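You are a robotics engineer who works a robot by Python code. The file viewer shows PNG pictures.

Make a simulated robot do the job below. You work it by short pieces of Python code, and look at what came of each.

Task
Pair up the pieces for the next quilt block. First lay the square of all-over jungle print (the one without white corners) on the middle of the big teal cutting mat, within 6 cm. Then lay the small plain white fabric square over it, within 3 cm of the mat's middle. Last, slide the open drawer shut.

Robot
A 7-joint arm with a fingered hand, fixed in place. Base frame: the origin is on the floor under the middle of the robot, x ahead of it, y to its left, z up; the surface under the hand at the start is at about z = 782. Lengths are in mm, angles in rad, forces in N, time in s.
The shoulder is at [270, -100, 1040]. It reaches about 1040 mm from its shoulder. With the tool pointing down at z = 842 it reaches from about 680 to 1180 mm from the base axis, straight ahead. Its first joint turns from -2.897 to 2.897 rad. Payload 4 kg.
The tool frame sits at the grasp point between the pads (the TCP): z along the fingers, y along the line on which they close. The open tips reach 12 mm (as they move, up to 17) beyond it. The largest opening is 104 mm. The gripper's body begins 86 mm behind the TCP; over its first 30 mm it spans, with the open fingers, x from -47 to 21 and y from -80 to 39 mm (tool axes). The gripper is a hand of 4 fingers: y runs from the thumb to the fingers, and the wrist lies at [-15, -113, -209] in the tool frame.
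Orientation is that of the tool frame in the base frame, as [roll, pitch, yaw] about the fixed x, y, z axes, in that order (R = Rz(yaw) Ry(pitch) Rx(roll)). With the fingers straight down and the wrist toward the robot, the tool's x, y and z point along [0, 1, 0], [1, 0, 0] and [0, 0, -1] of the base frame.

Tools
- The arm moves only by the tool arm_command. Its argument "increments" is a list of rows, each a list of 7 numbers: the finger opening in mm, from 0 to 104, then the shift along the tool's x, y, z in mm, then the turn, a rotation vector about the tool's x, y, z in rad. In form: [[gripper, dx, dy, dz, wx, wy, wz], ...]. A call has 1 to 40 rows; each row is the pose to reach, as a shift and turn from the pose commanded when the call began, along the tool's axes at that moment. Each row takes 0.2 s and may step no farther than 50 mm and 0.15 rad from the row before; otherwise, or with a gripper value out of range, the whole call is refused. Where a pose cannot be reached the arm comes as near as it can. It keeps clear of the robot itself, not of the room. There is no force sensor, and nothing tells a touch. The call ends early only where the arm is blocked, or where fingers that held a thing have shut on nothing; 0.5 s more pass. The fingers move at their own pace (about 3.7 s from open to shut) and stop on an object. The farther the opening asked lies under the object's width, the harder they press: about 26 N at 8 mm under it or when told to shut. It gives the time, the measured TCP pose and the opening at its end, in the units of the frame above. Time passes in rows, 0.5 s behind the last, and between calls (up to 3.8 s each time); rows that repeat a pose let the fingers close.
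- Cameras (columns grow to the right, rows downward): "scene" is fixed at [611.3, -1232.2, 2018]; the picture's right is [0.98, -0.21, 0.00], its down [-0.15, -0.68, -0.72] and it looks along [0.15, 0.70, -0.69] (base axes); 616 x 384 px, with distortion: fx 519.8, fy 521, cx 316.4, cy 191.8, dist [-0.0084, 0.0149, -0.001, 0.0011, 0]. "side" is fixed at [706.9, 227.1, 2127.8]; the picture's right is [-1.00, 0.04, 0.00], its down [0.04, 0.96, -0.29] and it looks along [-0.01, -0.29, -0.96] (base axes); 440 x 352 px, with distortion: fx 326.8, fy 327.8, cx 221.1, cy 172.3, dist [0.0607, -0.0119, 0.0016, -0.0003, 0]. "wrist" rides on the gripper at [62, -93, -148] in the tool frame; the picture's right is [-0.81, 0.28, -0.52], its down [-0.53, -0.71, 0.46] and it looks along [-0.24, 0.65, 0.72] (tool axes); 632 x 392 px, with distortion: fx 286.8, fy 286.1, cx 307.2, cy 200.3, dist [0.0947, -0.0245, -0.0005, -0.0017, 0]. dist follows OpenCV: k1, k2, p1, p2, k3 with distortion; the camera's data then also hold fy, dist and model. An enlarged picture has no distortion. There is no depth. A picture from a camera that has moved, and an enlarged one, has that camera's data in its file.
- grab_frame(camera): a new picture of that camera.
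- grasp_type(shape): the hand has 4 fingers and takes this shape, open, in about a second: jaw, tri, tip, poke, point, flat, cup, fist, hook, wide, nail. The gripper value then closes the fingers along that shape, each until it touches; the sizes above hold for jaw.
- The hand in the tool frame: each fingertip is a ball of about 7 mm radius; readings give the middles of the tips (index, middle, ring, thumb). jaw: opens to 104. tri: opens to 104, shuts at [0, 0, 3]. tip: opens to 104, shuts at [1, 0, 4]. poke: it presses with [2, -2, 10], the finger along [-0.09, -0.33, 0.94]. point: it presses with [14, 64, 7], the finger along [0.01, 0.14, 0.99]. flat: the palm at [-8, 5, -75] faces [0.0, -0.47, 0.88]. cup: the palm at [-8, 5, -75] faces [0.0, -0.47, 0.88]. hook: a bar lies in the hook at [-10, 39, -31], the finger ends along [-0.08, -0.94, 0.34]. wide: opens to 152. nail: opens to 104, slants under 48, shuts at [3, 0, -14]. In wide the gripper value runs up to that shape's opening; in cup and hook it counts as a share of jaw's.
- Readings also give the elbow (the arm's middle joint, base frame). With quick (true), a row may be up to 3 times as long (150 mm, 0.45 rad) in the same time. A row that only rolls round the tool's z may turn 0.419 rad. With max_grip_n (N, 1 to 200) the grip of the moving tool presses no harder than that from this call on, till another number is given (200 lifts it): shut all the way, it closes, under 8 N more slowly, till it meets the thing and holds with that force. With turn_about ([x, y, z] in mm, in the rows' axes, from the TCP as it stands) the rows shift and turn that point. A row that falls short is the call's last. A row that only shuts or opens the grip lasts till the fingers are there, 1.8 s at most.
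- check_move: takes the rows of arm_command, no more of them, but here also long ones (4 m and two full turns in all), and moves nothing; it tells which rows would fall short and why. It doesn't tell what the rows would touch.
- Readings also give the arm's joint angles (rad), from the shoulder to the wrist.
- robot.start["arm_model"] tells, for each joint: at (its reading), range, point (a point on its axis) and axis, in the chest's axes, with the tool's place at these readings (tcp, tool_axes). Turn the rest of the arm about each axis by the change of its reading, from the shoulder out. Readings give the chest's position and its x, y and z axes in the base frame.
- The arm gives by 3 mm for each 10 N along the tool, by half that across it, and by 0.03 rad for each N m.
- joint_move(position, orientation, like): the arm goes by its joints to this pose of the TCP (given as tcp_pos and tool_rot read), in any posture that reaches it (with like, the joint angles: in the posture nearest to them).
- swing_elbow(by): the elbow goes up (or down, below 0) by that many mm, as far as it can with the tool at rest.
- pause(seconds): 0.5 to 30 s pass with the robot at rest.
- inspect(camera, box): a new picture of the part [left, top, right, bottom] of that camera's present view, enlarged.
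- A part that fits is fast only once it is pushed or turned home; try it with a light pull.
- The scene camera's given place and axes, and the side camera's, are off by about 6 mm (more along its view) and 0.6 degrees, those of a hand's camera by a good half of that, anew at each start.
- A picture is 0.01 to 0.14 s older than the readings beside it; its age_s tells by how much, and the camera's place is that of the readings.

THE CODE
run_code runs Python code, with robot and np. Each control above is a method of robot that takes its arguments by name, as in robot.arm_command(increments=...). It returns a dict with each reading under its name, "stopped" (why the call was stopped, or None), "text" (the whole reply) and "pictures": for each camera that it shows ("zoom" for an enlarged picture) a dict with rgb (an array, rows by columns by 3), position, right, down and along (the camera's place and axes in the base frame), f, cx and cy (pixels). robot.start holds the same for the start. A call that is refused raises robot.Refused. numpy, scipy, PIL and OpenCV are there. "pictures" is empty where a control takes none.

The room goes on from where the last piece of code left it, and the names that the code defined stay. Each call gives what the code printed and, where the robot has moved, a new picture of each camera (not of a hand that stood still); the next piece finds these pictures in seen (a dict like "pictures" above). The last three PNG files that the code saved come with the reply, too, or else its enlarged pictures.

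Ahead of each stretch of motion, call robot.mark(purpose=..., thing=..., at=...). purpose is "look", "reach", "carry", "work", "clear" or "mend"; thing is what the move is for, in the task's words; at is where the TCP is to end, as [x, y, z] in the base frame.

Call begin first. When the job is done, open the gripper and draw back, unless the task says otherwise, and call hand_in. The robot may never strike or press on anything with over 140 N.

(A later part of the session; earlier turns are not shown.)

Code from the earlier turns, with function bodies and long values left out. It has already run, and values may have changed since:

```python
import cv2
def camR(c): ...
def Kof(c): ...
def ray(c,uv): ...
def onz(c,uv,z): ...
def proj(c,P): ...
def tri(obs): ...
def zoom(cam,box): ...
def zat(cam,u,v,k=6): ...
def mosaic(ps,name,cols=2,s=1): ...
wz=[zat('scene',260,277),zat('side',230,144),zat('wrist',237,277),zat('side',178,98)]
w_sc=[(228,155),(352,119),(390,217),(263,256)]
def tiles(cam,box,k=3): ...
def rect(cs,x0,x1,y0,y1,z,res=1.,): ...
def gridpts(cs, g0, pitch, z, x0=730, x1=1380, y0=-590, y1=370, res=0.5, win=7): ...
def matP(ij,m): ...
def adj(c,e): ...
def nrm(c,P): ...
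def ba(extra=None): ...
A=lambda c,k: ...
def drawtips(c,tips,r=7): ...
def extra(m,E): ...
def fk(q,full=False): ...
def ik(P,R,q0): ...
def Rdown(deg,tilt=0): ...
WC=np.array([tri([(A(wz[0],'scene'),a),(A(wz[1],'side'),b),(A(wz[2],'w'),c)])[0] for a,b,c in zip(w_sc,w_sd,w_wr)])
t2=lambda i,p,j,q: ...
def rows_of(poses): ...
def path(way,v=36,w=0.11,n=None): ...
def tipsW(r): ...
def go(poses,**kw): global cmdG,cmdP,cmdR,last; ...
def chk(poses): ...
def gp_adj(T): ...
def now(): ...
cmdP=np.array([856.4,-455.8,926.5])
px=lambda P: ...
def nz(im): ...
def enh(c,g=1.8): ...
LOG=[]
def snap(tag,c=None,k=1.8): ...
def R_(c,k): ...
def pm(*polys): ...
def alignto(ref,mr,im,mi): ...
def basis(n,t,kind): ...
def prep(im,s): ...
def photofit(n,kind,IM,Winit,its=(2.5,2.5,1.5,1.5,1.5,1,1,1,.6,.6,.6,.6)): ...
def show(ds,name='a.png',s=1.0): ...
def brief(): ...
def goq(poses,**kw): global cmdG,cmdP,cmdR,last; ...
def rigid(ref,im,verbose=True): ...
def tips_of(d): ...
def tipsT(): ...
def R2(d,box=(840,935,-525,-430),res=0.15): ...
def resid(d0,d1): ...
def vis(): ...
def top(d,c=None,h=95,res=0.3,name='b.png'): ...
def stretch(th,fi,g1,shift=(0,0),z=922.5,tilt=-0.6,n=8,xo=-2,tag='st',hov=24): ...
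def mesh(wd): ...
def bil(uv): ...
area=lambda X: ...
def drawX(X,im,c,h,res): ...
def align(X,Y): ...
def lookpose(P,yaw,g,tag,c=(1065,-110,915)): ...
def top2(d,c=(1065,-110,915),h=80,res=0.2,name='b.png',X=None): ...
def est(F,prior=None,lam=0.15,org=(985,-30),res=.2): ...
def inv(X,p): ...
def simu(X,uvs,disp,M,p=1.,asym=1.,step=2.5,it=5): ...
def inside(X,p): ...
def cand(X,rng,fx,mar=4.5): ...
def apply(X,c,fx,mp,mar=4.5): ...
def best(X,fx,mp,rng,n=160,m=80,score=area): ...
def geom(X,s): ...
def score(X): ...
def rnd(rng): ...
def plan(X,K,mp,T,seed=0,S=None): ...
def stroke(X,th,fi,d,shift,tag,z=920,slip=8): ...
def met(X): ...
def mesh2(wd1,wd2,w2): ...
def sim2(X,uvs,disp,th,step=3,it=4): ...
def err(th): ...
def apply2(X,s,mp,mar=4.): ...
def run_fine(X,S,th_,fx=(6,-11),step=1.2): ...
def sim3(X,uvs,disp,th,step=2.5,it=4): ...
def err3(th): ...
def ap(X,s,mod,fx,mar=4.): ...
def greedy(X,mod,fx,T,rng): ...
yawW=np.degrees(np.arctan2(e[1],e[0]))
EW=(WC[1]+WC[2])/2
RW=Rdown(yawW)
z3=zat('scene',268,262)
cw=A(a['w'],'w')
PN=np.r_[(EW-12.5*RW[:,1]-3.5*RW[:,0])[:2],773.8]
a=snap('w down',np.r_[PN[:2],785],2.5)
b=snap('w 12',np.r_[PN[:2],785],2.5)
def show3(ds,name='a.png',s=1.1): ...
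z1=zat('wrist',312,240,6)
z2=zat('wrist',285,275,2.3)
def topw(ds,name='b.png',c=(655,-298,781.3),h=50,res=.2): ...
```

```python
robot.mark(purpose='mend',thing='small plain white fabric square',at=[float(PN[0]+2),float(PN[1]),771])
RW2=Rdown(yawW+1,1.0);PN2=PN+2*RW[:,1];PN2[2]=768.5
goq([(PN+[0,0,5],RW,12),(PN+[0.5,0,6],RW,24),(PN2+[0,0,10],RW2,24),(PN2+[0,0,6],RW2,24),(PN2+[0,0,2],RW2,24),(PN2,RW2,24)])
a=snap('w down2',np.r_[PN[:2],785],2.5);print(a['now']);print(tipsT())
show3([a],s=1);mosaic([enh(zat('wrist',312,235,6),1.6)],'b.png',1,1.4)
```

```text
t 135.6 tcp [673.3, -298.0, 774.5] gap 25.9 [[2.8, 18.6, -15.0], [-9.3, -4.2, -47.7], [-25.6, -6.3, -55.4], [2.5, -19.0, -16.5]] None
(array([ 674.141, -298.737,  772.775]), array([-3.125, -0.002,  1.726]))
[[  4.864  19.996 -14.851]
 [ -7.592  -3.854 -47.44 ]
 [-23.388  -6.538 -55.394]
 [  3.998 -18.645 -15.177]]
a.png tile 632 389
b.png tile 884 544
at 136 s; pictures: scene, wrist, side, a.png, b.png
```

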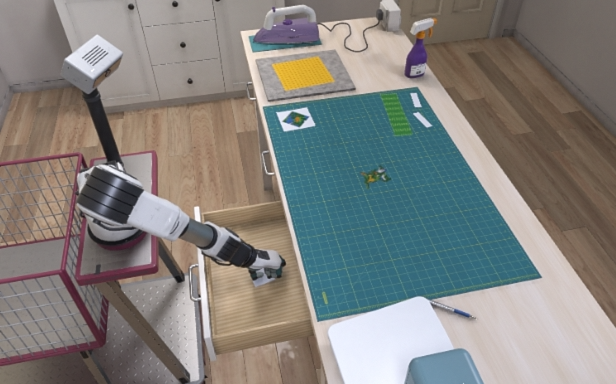

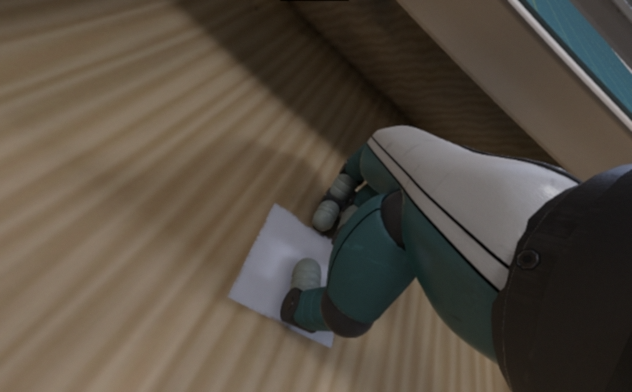

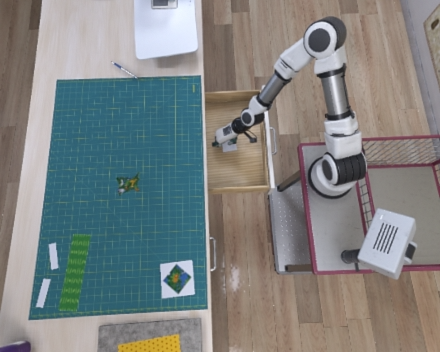

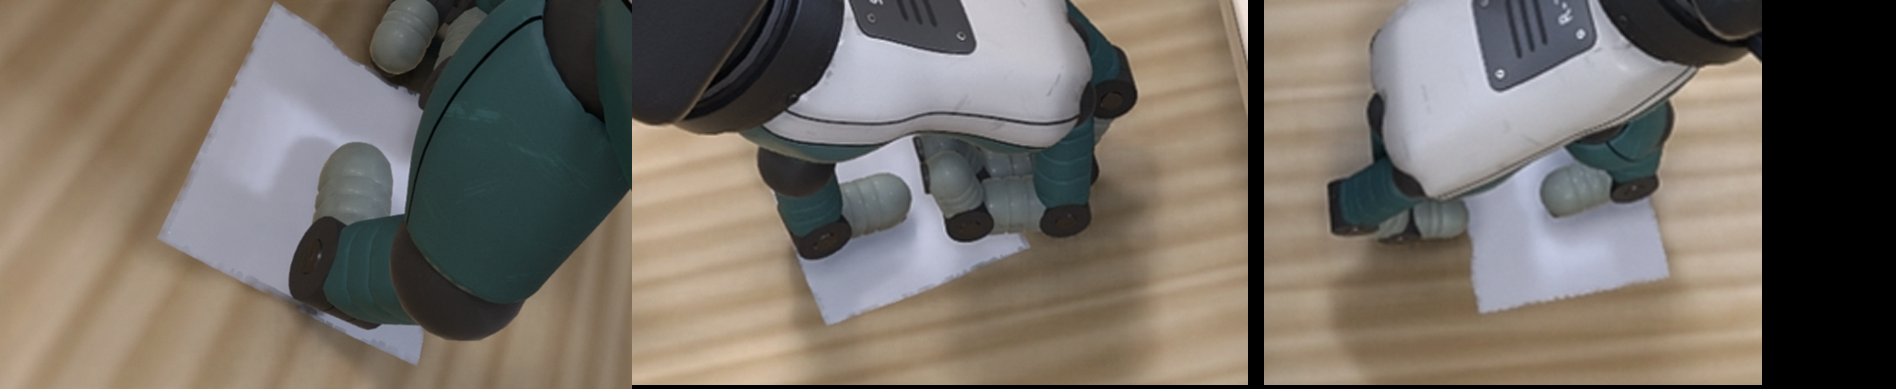

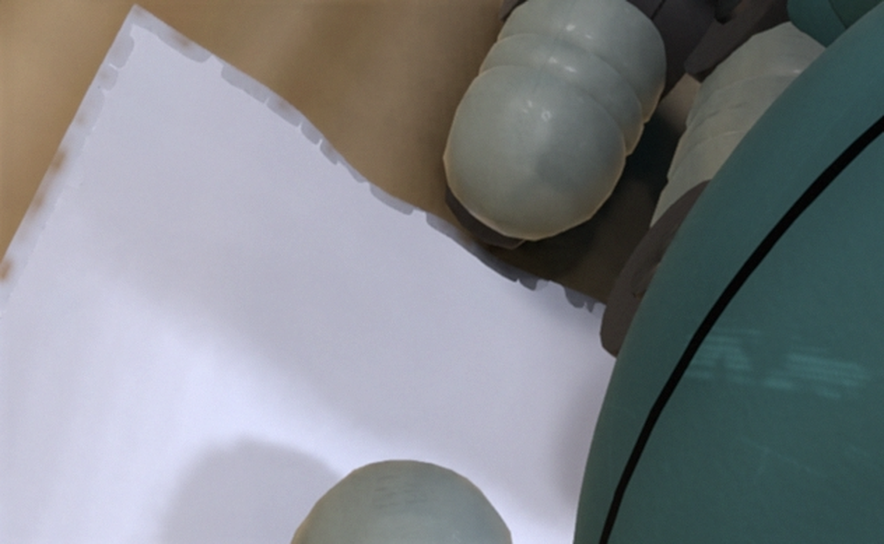

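```python
robot.mark(purpose='reach',thing='small plain white fabric square',at=[float(PN2[0]),float(PN2[1]),772])
PN3=PN2+[0,0,1.2]
goq([(PN3,RW2,g) for g in (21,18,15)],max_grip_n=10)
b=snap('w 15',np.r_[PN[:2],785],2.5);print(b['now']);print(tipsT())
show3([a,b],s=1);mosaic([enh(zat('wrist',312,235,6),1.6)],'b.png',1,1.4)
```

```text
t 136.7 tcp [673.3, -300.1, 772.5] gap 13.0 [[3.9, 11.7, -16.1], [-8.4, -3.4, -54.7], [-25.1, -7.2, -62.1], [2.9, -8.8, -17.9]] None
(array([ 674.531, -300.208,  771.256]), array([-3.123, -0.001,  1.726]))
[[  5.308  10.922 -16.493]
 [ -6.605  -3.831 -55.242]
 [-23.547  -5.67  -62.211]
 [  4.222  -7.5   -17.172]]
a.png tile 632 389
b.png tile 884 544
at 137 s; pictures: scene, wrist, side, a.png, b.png
```

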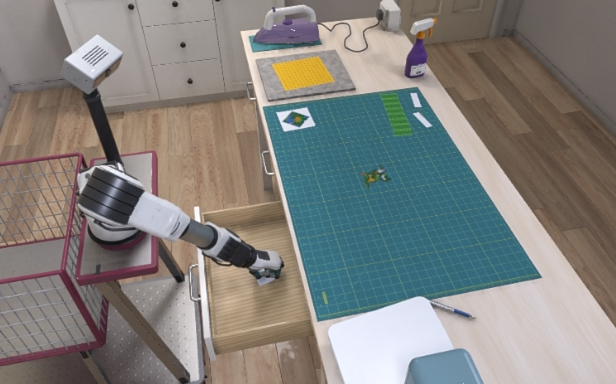

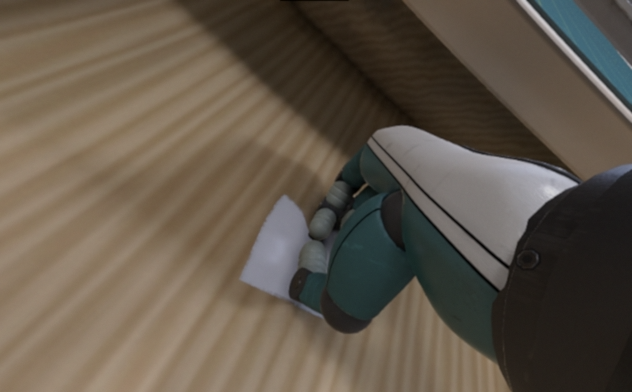

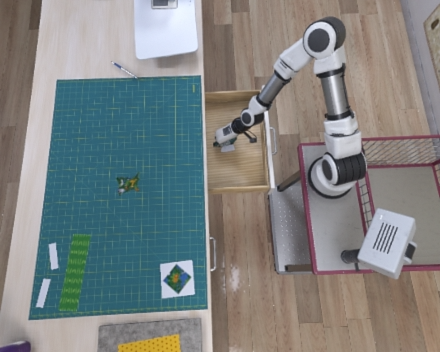

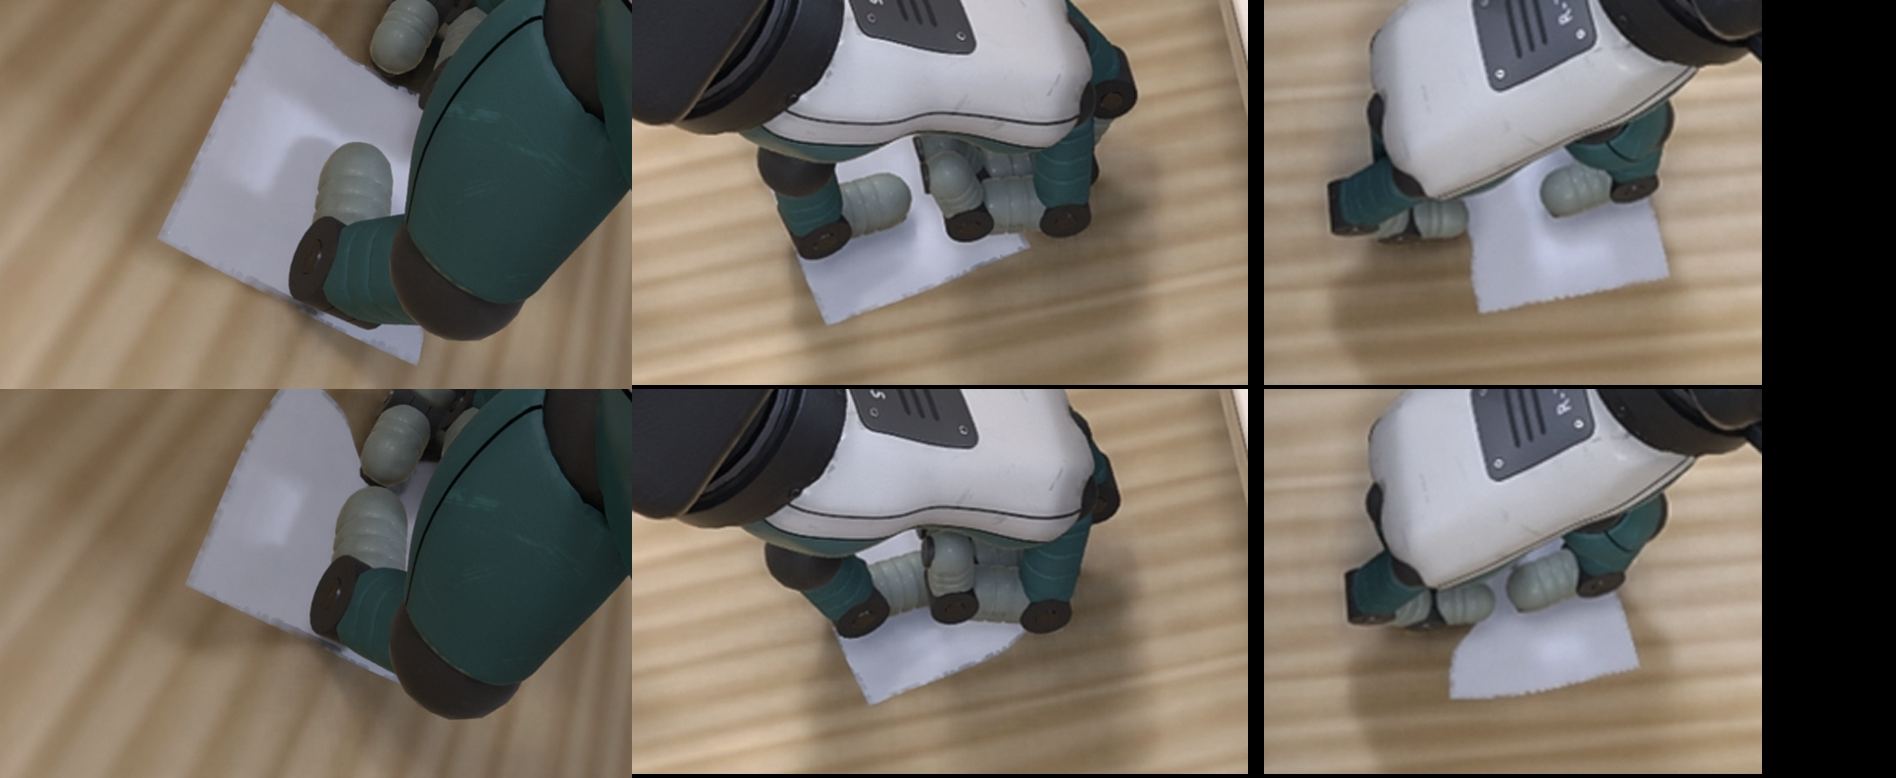

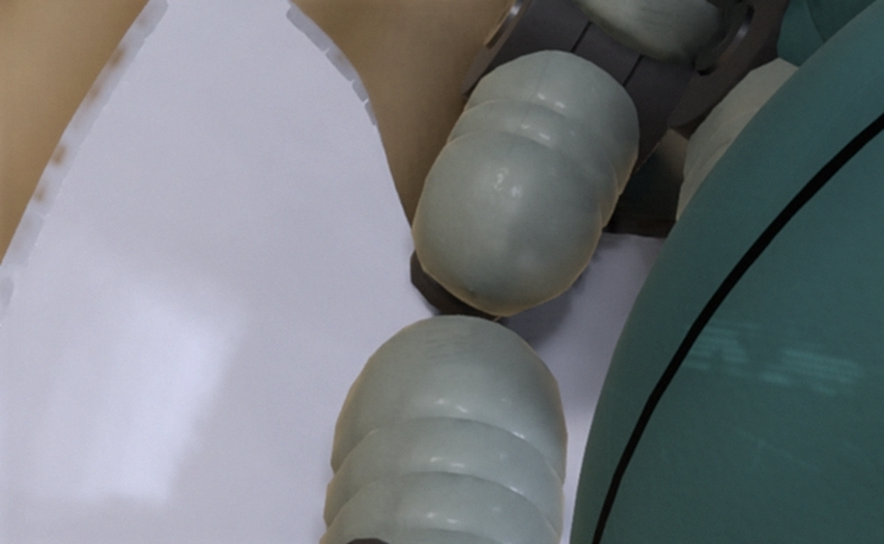

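```python
goq([(PN3,RW2,0)]*2,max_grip_n=10)
c=snap('w 0',np.r_[PN[:2],785],2.5);print(c['now']);print(tipsT())
robot.mark(purpose='carry',thing='small plain white fabric square',at=[float(PN2[0]),float(PN2[1]),790])
goq([(np.r_[PN3[:2],z],RW2,0) for z in(774,779,785,791)])
d=snap('w lift',np.r_[PN[:2],785],2.5);print(d['now']);print(tipsT())
show3([c,d],s=1);topw([d])
```

```text
t 137.7 tcp [673.6, -299.8, 772.6] gap 4.6 [[3.4, 7.5, -16.1], [-7.5, -2.0, -58.0], [-25.0, -4.3, -64.7], [2.4, -5.8, -18.3]] None
(array([ 674.546, -299.985,  771.193]), array([-3.123, -0.001,  1.726]))
[[  5.785   7.96  -16.441]
 [ -6.764  -2.879 -57.258]
 [-23.865  -3.731 -64.245]
 [  4.732  -4.38  -17.226]]
t 138.8 tcp [671.6, -297.5, 790.0] gap 0.1 [[5.0, 5.9, -14.4], [-7.5, -2.0, -58.0], [-25.0, -4.3, -64.7], [2.8, -4.9, -16.0]] stopped in row 4: the held thing left the tool; the commanded pose is now the measured one
(array([ 670.748, -297.67 ,  788.129]), array([-3.12 , -0.001,  1.726]))
[[  5.425   7.04  -14.15 ]
 [ -7.412  -2.017 -56.977]
 [-24.508  -2.872 -63.977]
 [  3.208  -4.472 -14.904]]
a.png tile 632 389
b.png tile 500 500
at 139 s; pictures: scene, wrist, side, a.png, b.png
```

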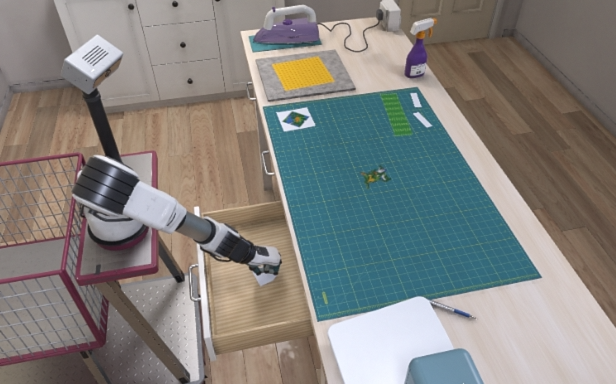

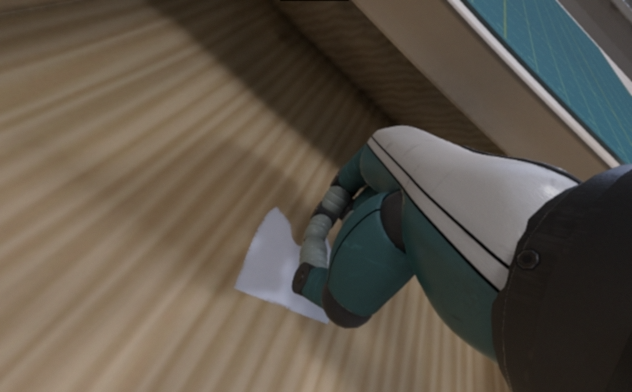

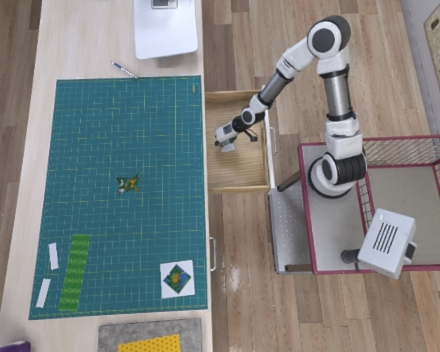

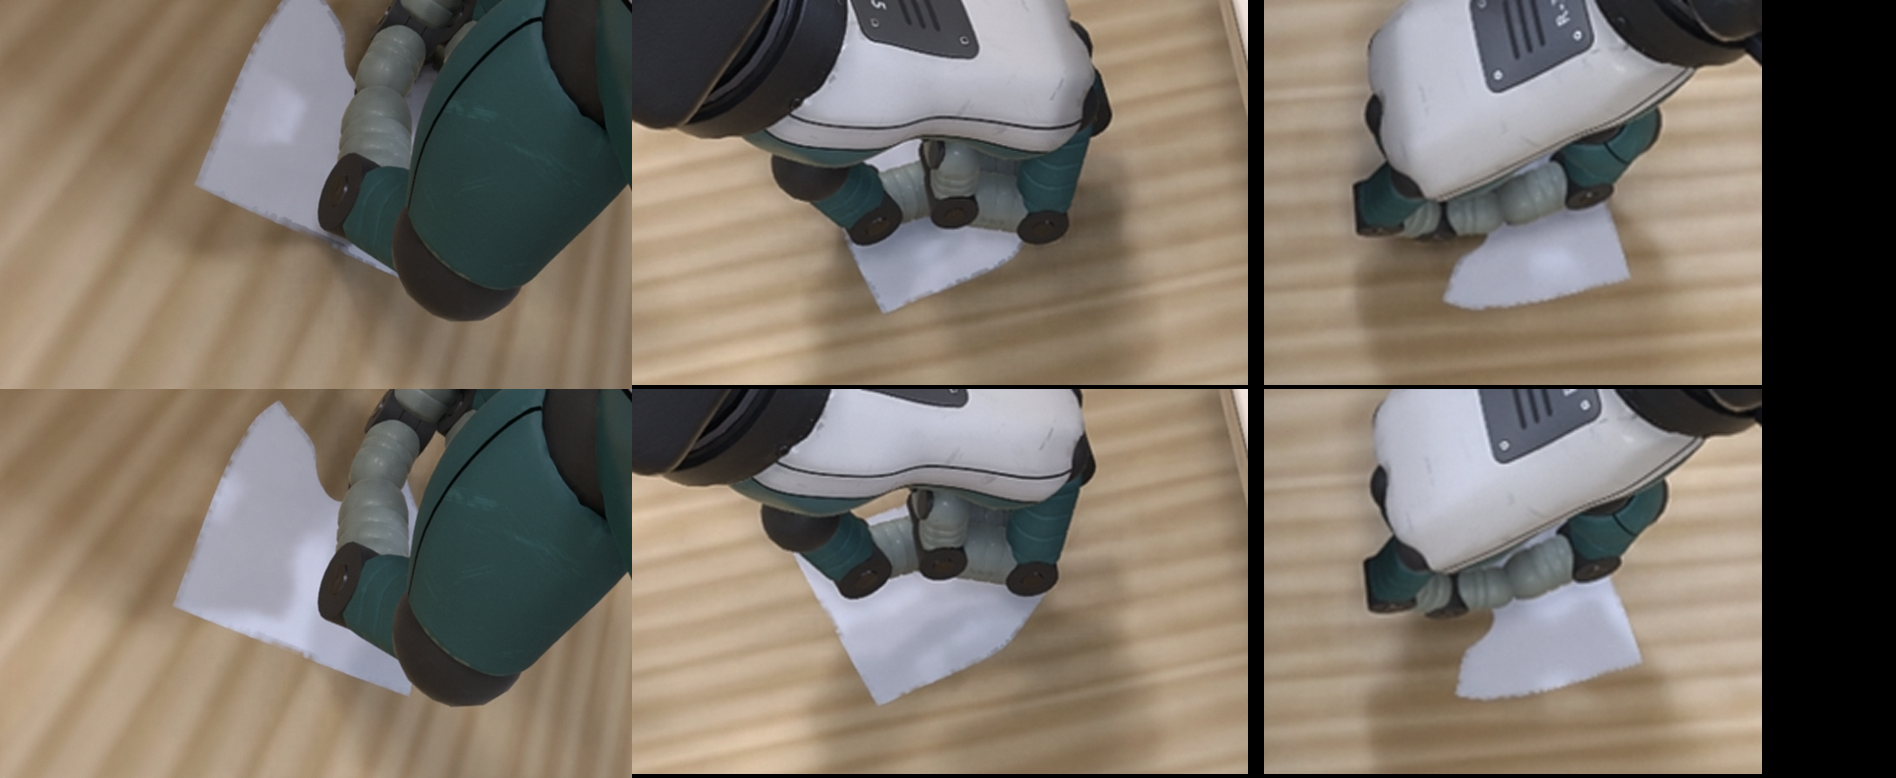

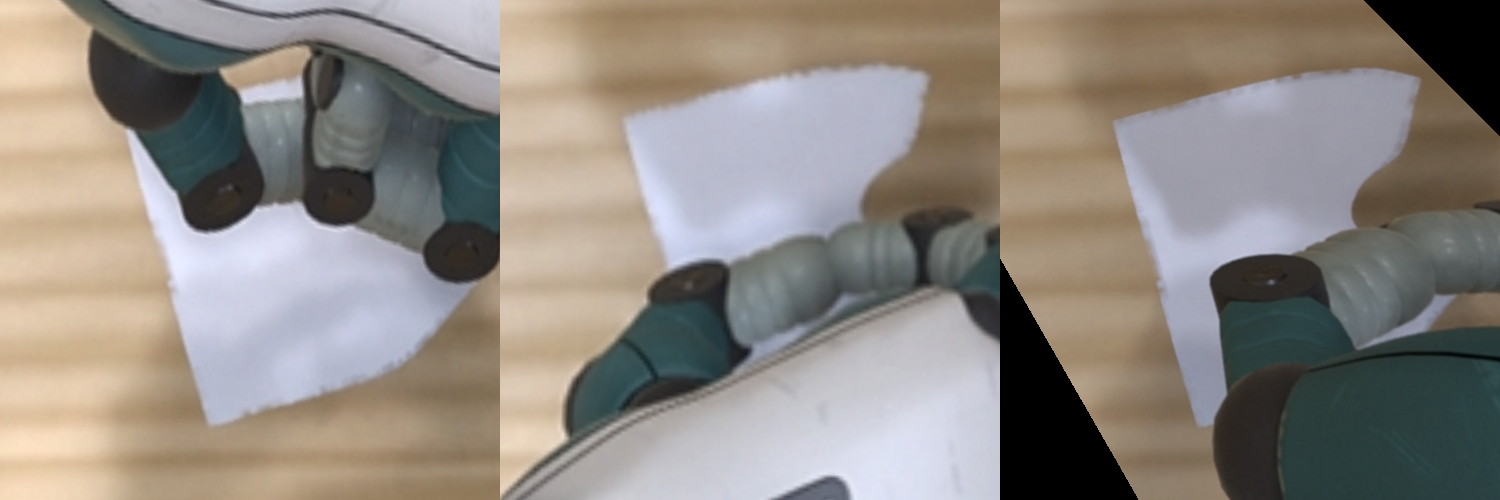

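```python
RY=Rdown(-73.5,-0.4);PY=np.array([654.8,-297.9,822.])
robot.mark(purpose='mend',thing='small plain white fabric square',at=[654.8,-297.9,792])
ps=path([(PY,RY,40)],v=10,w=0.135);chk(ps)
go(ps,max_grip_n=20)
r=robot.grasp_type(shape='jaw');cmdG=104.
a=snap('w hover2',np.r_[PY[:2],785],2.2);print(a['now'])
show3([a],s=1);topw([a])
```

```text
13 every row is in reach
fingertips at the last pose, as now bent (base frame): [[662.0, -302.0, 836.0], [647.0, -296.0, 879.0], [630.0, -300.0, 886.0], [657.0, -292.0, 837.0]]
time_s: 142.5
tcp_pos: [655.0, -296.6, 820.9]
tool_rot: [3.139, 0.002, 0.288]
finger_gap: 40.7
shape: nail
fingertips: [[1.6, 26.2, -14.0], [-7.9, -4.3, -47.1], [-24.1, -7.5, -55.2], [1.4, -28.2, -15.4]]
joint angles: [0.995, 0.696, 0.852, 2.45, 1.297, -1.047, -0.497]
elbow: [453.7, -329.1, 1347.5]
joints allow a turn about the tool's z of: [5.061, -5.236]
chest position: [271.7, -1.7, 1040.0]
chest axes: [[1.0, 0.0, -0.0017], [0.0, 1.0, 0.0015], [0.0017, -0.0015, 1.0]]
stopped None | err [ 0.2  1.3 -1.1] | tips
 [[ 663.992 -321.224  834.965]
 [ 646.26  -294.577  868.004]
 [ 629.828 -296.086  876.128]
 [ 648.351 -269.117  836.224]]
(array([ 656.418, -298.073,  820.122]), array([3.139, 0.003, 0.286]))
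a.png tile 632 389
b.png tile 500 500
at 145 s; pictures: scene, wrist, side, a.png, b.png
```

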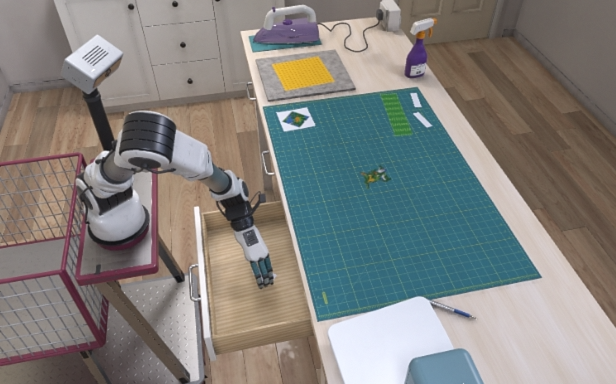

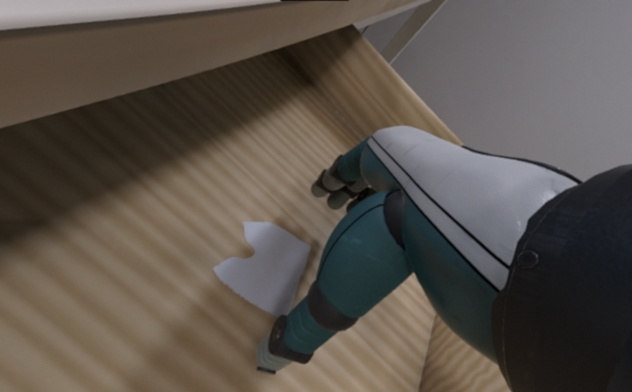

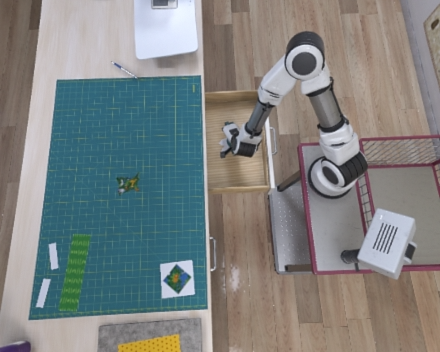

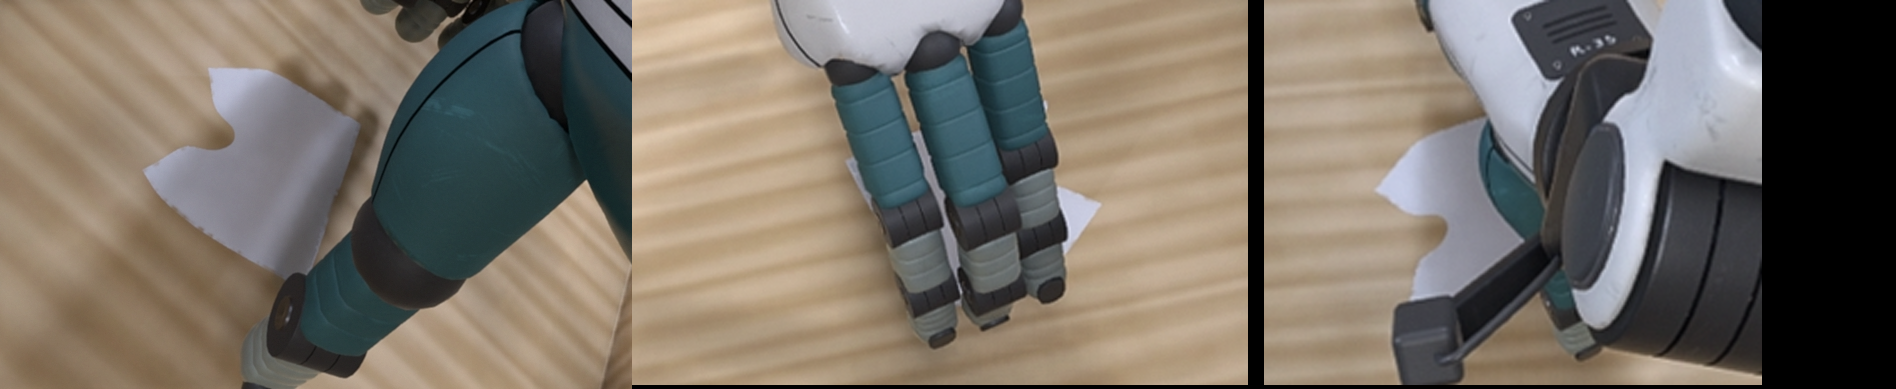

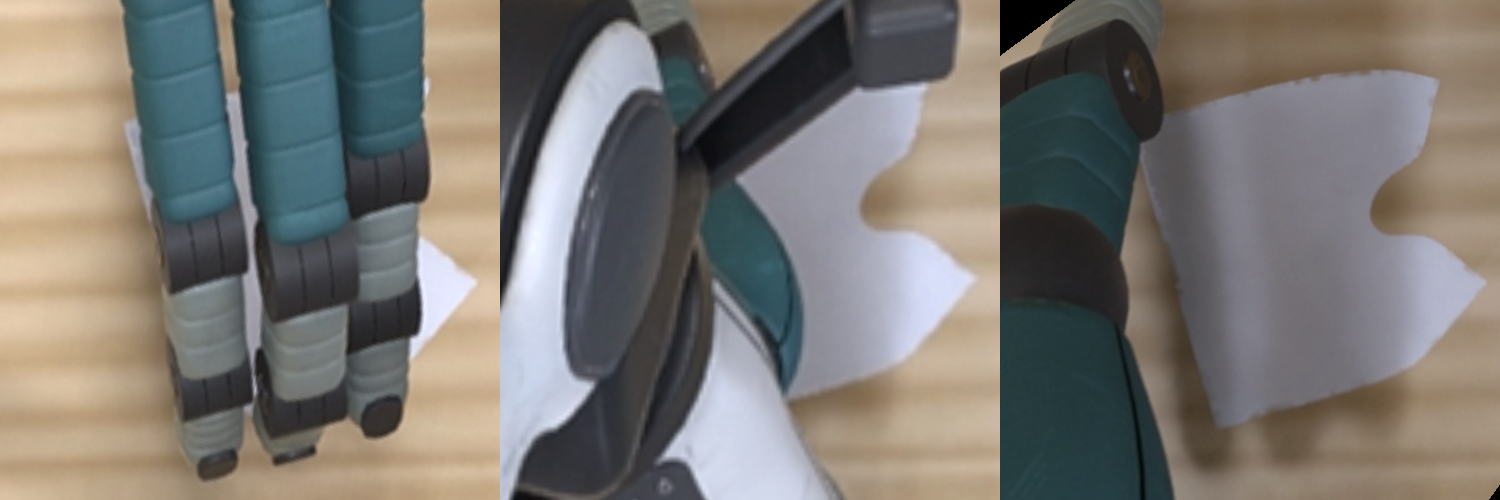

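```python
print(cmdP, cmdG)
d=snap('resume',(660,-298,782),4)
show3([d])
```

```text
[ 654.8 -297.9  822. ] 104.0
a.png tile 695 427
at 149 s; pictures: none, as the robot has not moved
```

```python
import os
print(os.getcwd())
show3([d],name='a1.png'); topw([d],name='b1.png')
```

```text
/workdir/runs/start0
a1.png tile 695 427
b1.png tile 500 500
at 149 s; pictures: b1.png
```

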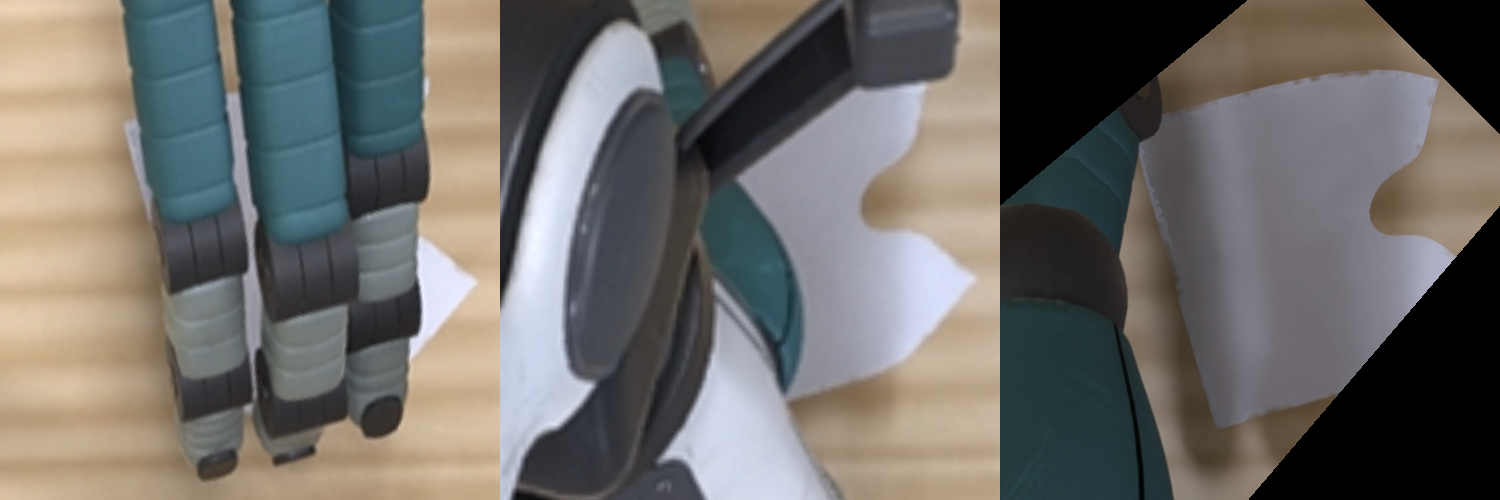

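View /workdir/runs/start0/a1.png

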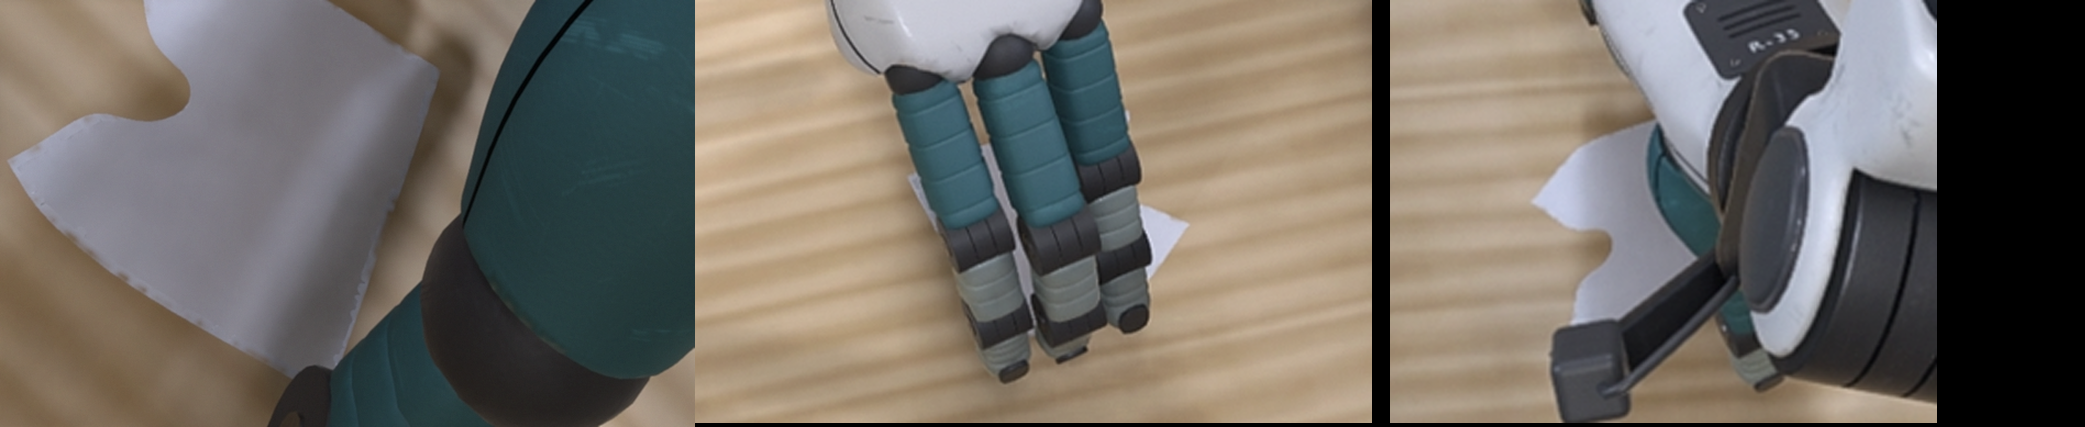

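```python
ps=[robot.grab_frame(camera=c)['pictures'][c] for c in('scene','side','wrist')]
mosaic(ps,'c.png',2,1.5)
print(tipsT())
print([l['tag'] for l in LOG])
```

```text
c.png tile 948 588
[[  6.879  58.432   4.408]
 [ -9.882  58.675   5.41 ]
 [-26.643  58.953   1.412]
 [  1.295 -60.023   2.581]]
['lifted shut', 'open', 'edge down', 'edge 12', 'edge 3', 'edge lift', 'e2 down', 'e2 shut', 'e2 up3', 'e2 up9', 'spread down', 'spread 64', 'fold shut', 'fold lifted', 'over middle', 'set down', 'opened', 'look1', 'st down', 'st open', 'st down', 'st open', 'look2', 'u1 down', 'u1 open', 'look3', 'v1 down', 'v1 open', 'look4', 'd3 down', 'd3 open', 'look5', 'w hover', 'w down', 'w 12', 'w down2', 'w 15', 'w 0', 'w lift', 'w hover2', 'resume']
at 153 s; pictures: scene, wrist, side, c.png
```

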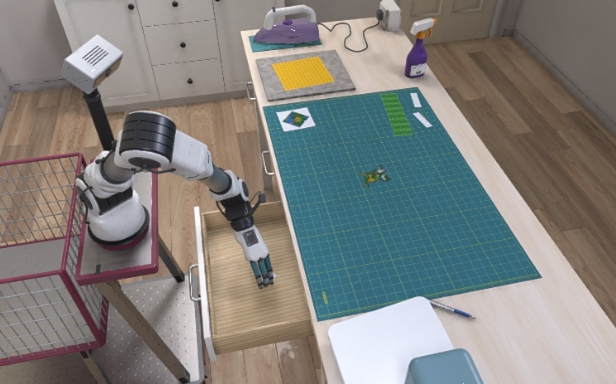

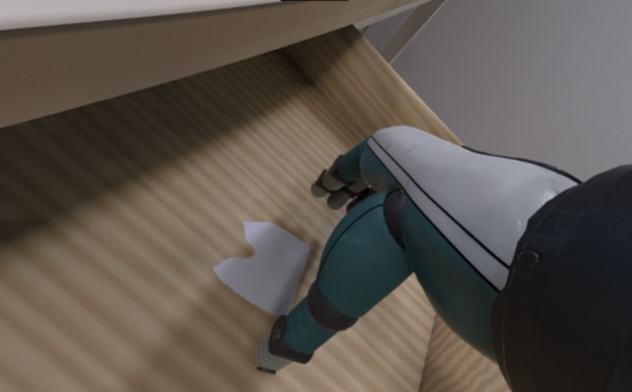

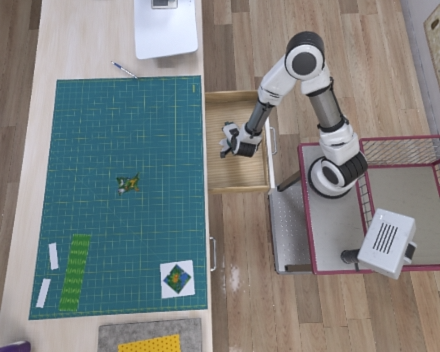

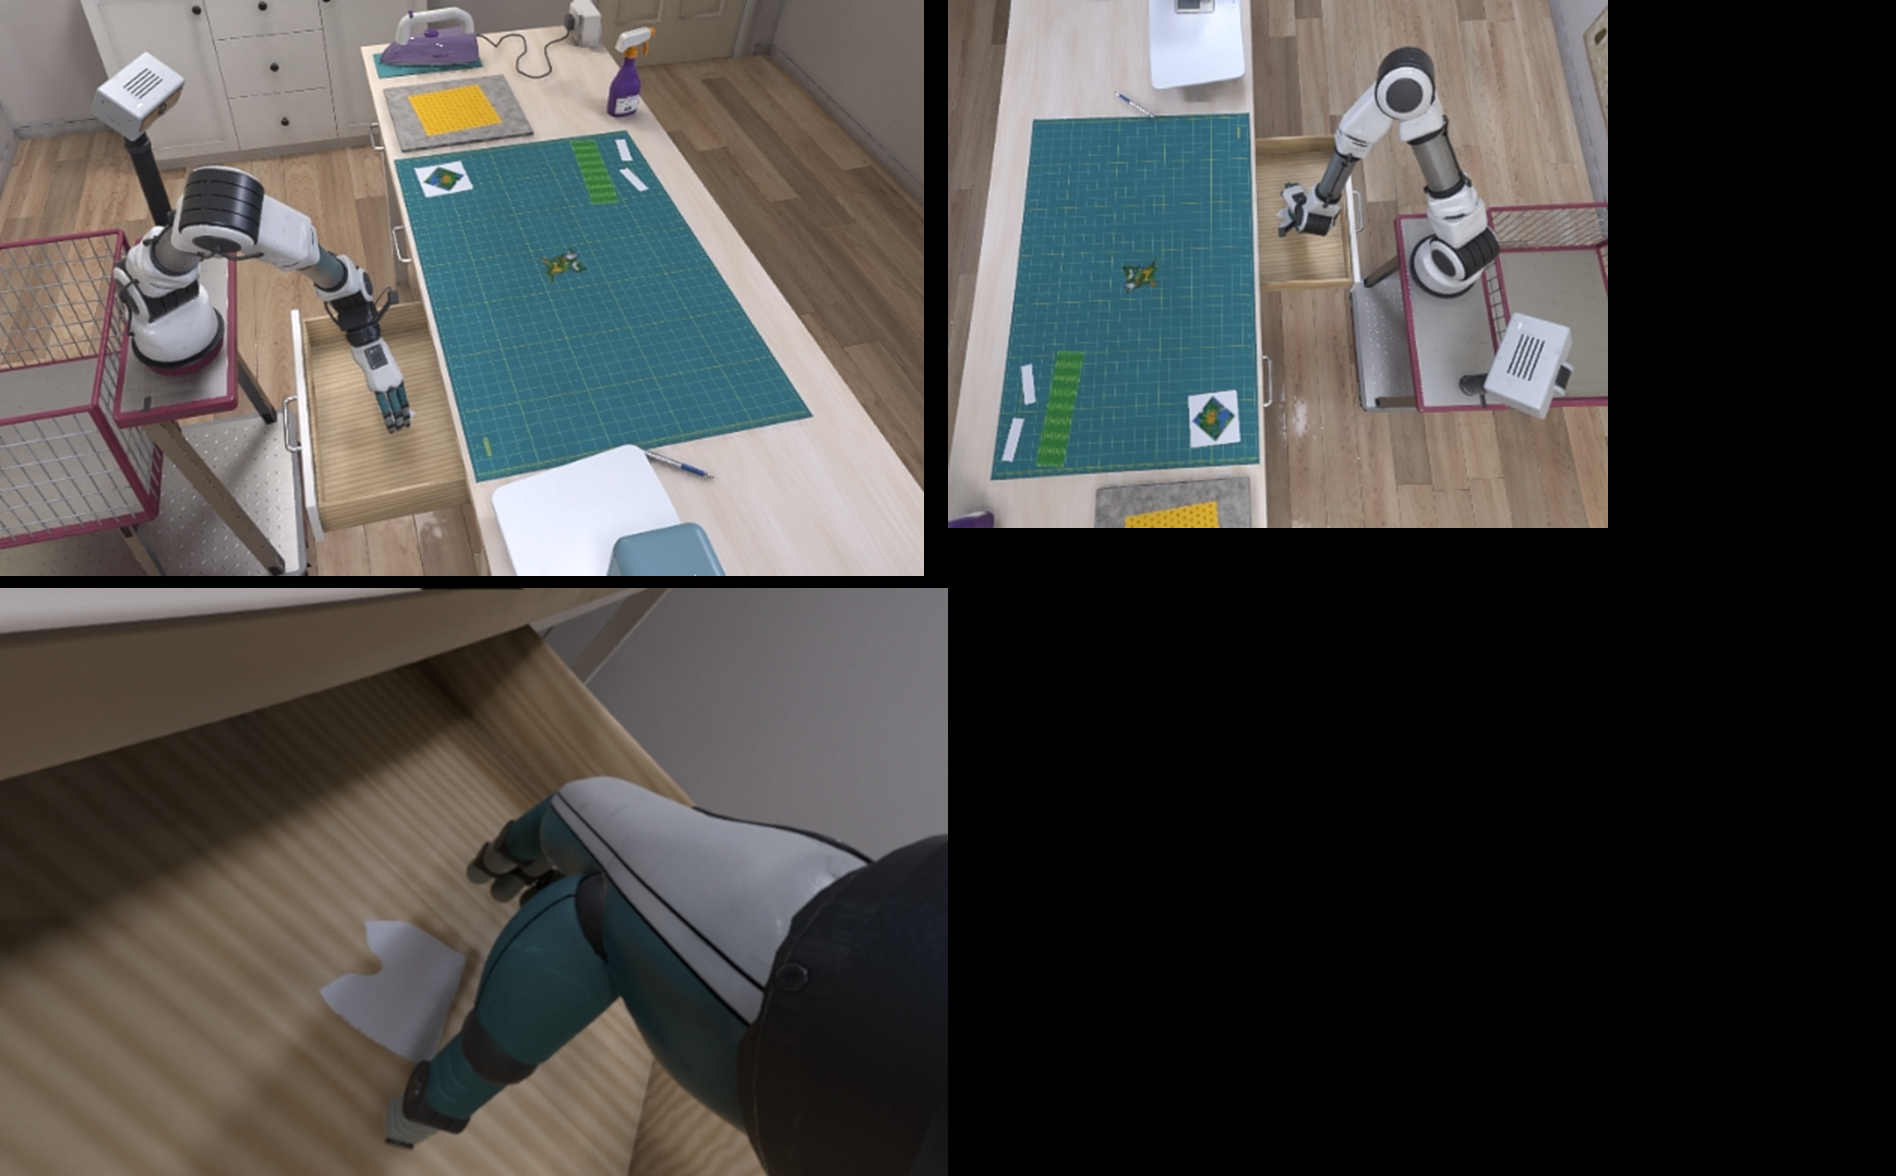

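```python
robot.mark(purpose='reach',thing='small plain white fabric square',at=[654.8,-297.9,786])
P1=np.array([654.8,-297.9,786.])
zs=[821,819.5,817.5,815,812.5,810,807.5,805,802.5,800.5,799,797.5,795,791,787.5,786]
poses=[(np.array([P1[0],P1[1],z]),RY,38.) for z in zs]
ok=goq(poses,max_grip_n=200)
d1=snap('wj down',(660,-298,782),2.4);print(d1['now']);print(tipsT())
show3([d1],name='a.png');topw([d1],name='b.png')
```

```text
t 157.0 tcp [656.5, -298.4, 793.9] gap 38.7 [[6.3, 25.8, 4.4], [-11.0, 25.8, 4.0], [-27.0, 27.0, 0.9], [-0.2, -27.7, 2.9]] None
(array([ 654.222, -297.397,  791.546]), array([-3.14 , -0.   ,  0.287]))
[[  7.054  26.146   5.183]
 [-10.382  25.153   5.176]
 [-26.468  26.667   2.186]
 [  1.12  -27.751   3.806]]
a.png tile 695 427
b.png tile 500 500
at 157 s; pictures: scene, wrist, side, b.png
```

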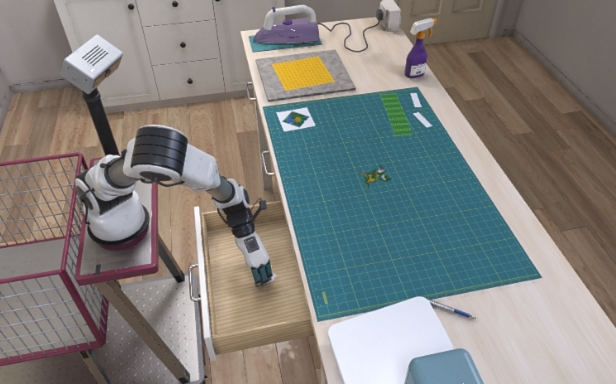

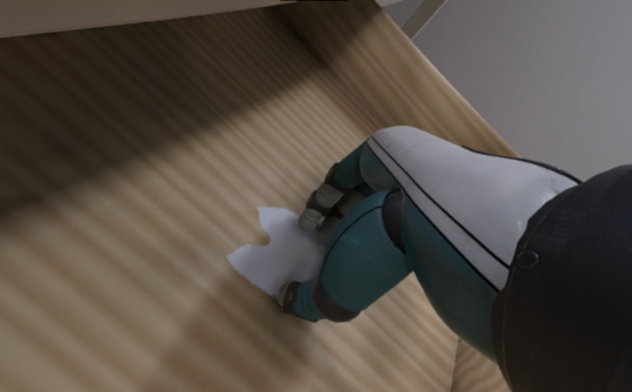

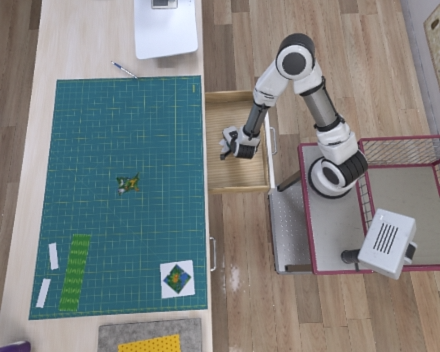

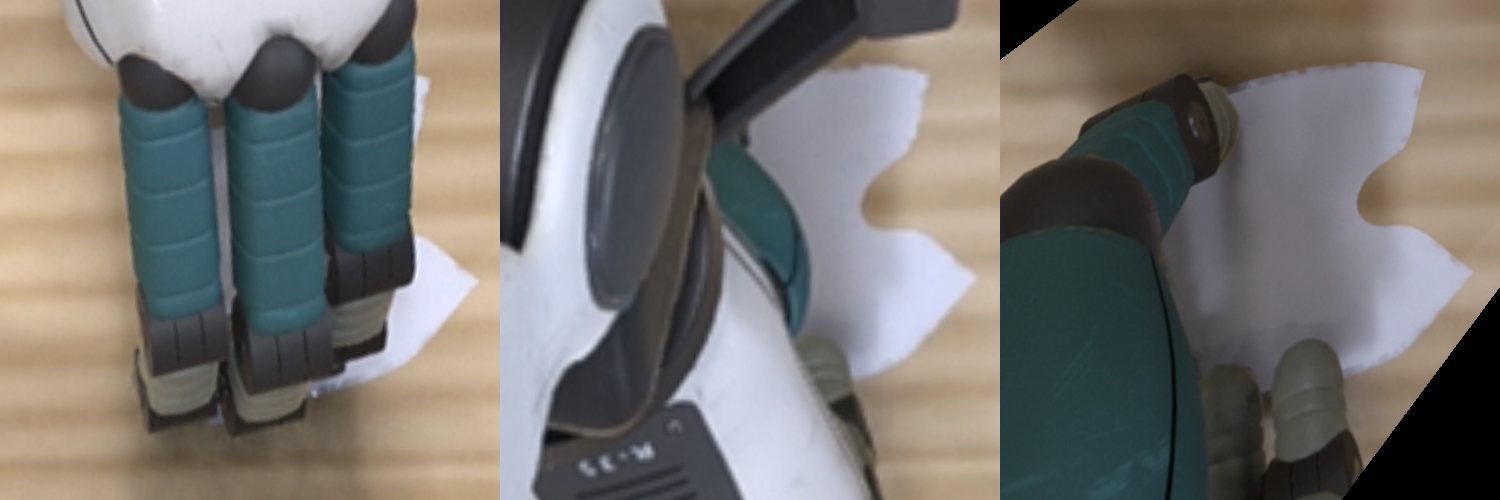

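```python
ok=goq([(P1,RY,20.)],max_grip_n=200)
d2=snap('wj 20',(660,-298,782),2.4);print(d2['now']);print(tipsT())
show3([d1,d2],name='a.png',s=1)
```

```text
t 158.7 tcp [656.4, -300.7, 791.5] gap 13.9 [[4.3, 9.0, 1.0], [-10.9, 7.9, 1.1], [-27.3, 11.4, 1.5], [1.0, -1.1, -1.9]] None
(array([ 656.175, -299.887,  790.758]), array([ 3.125, -0.002,  0.283]))
[[  6.13    8.157   3.057]
 [-10.347   7.448   3.052]
 [-25.866   7.03    2.049]
 [  1.867  -5.607   0.961]]
a.png tile 632 389
at 159 s; pictures: scene, wrist, side, a.png
```

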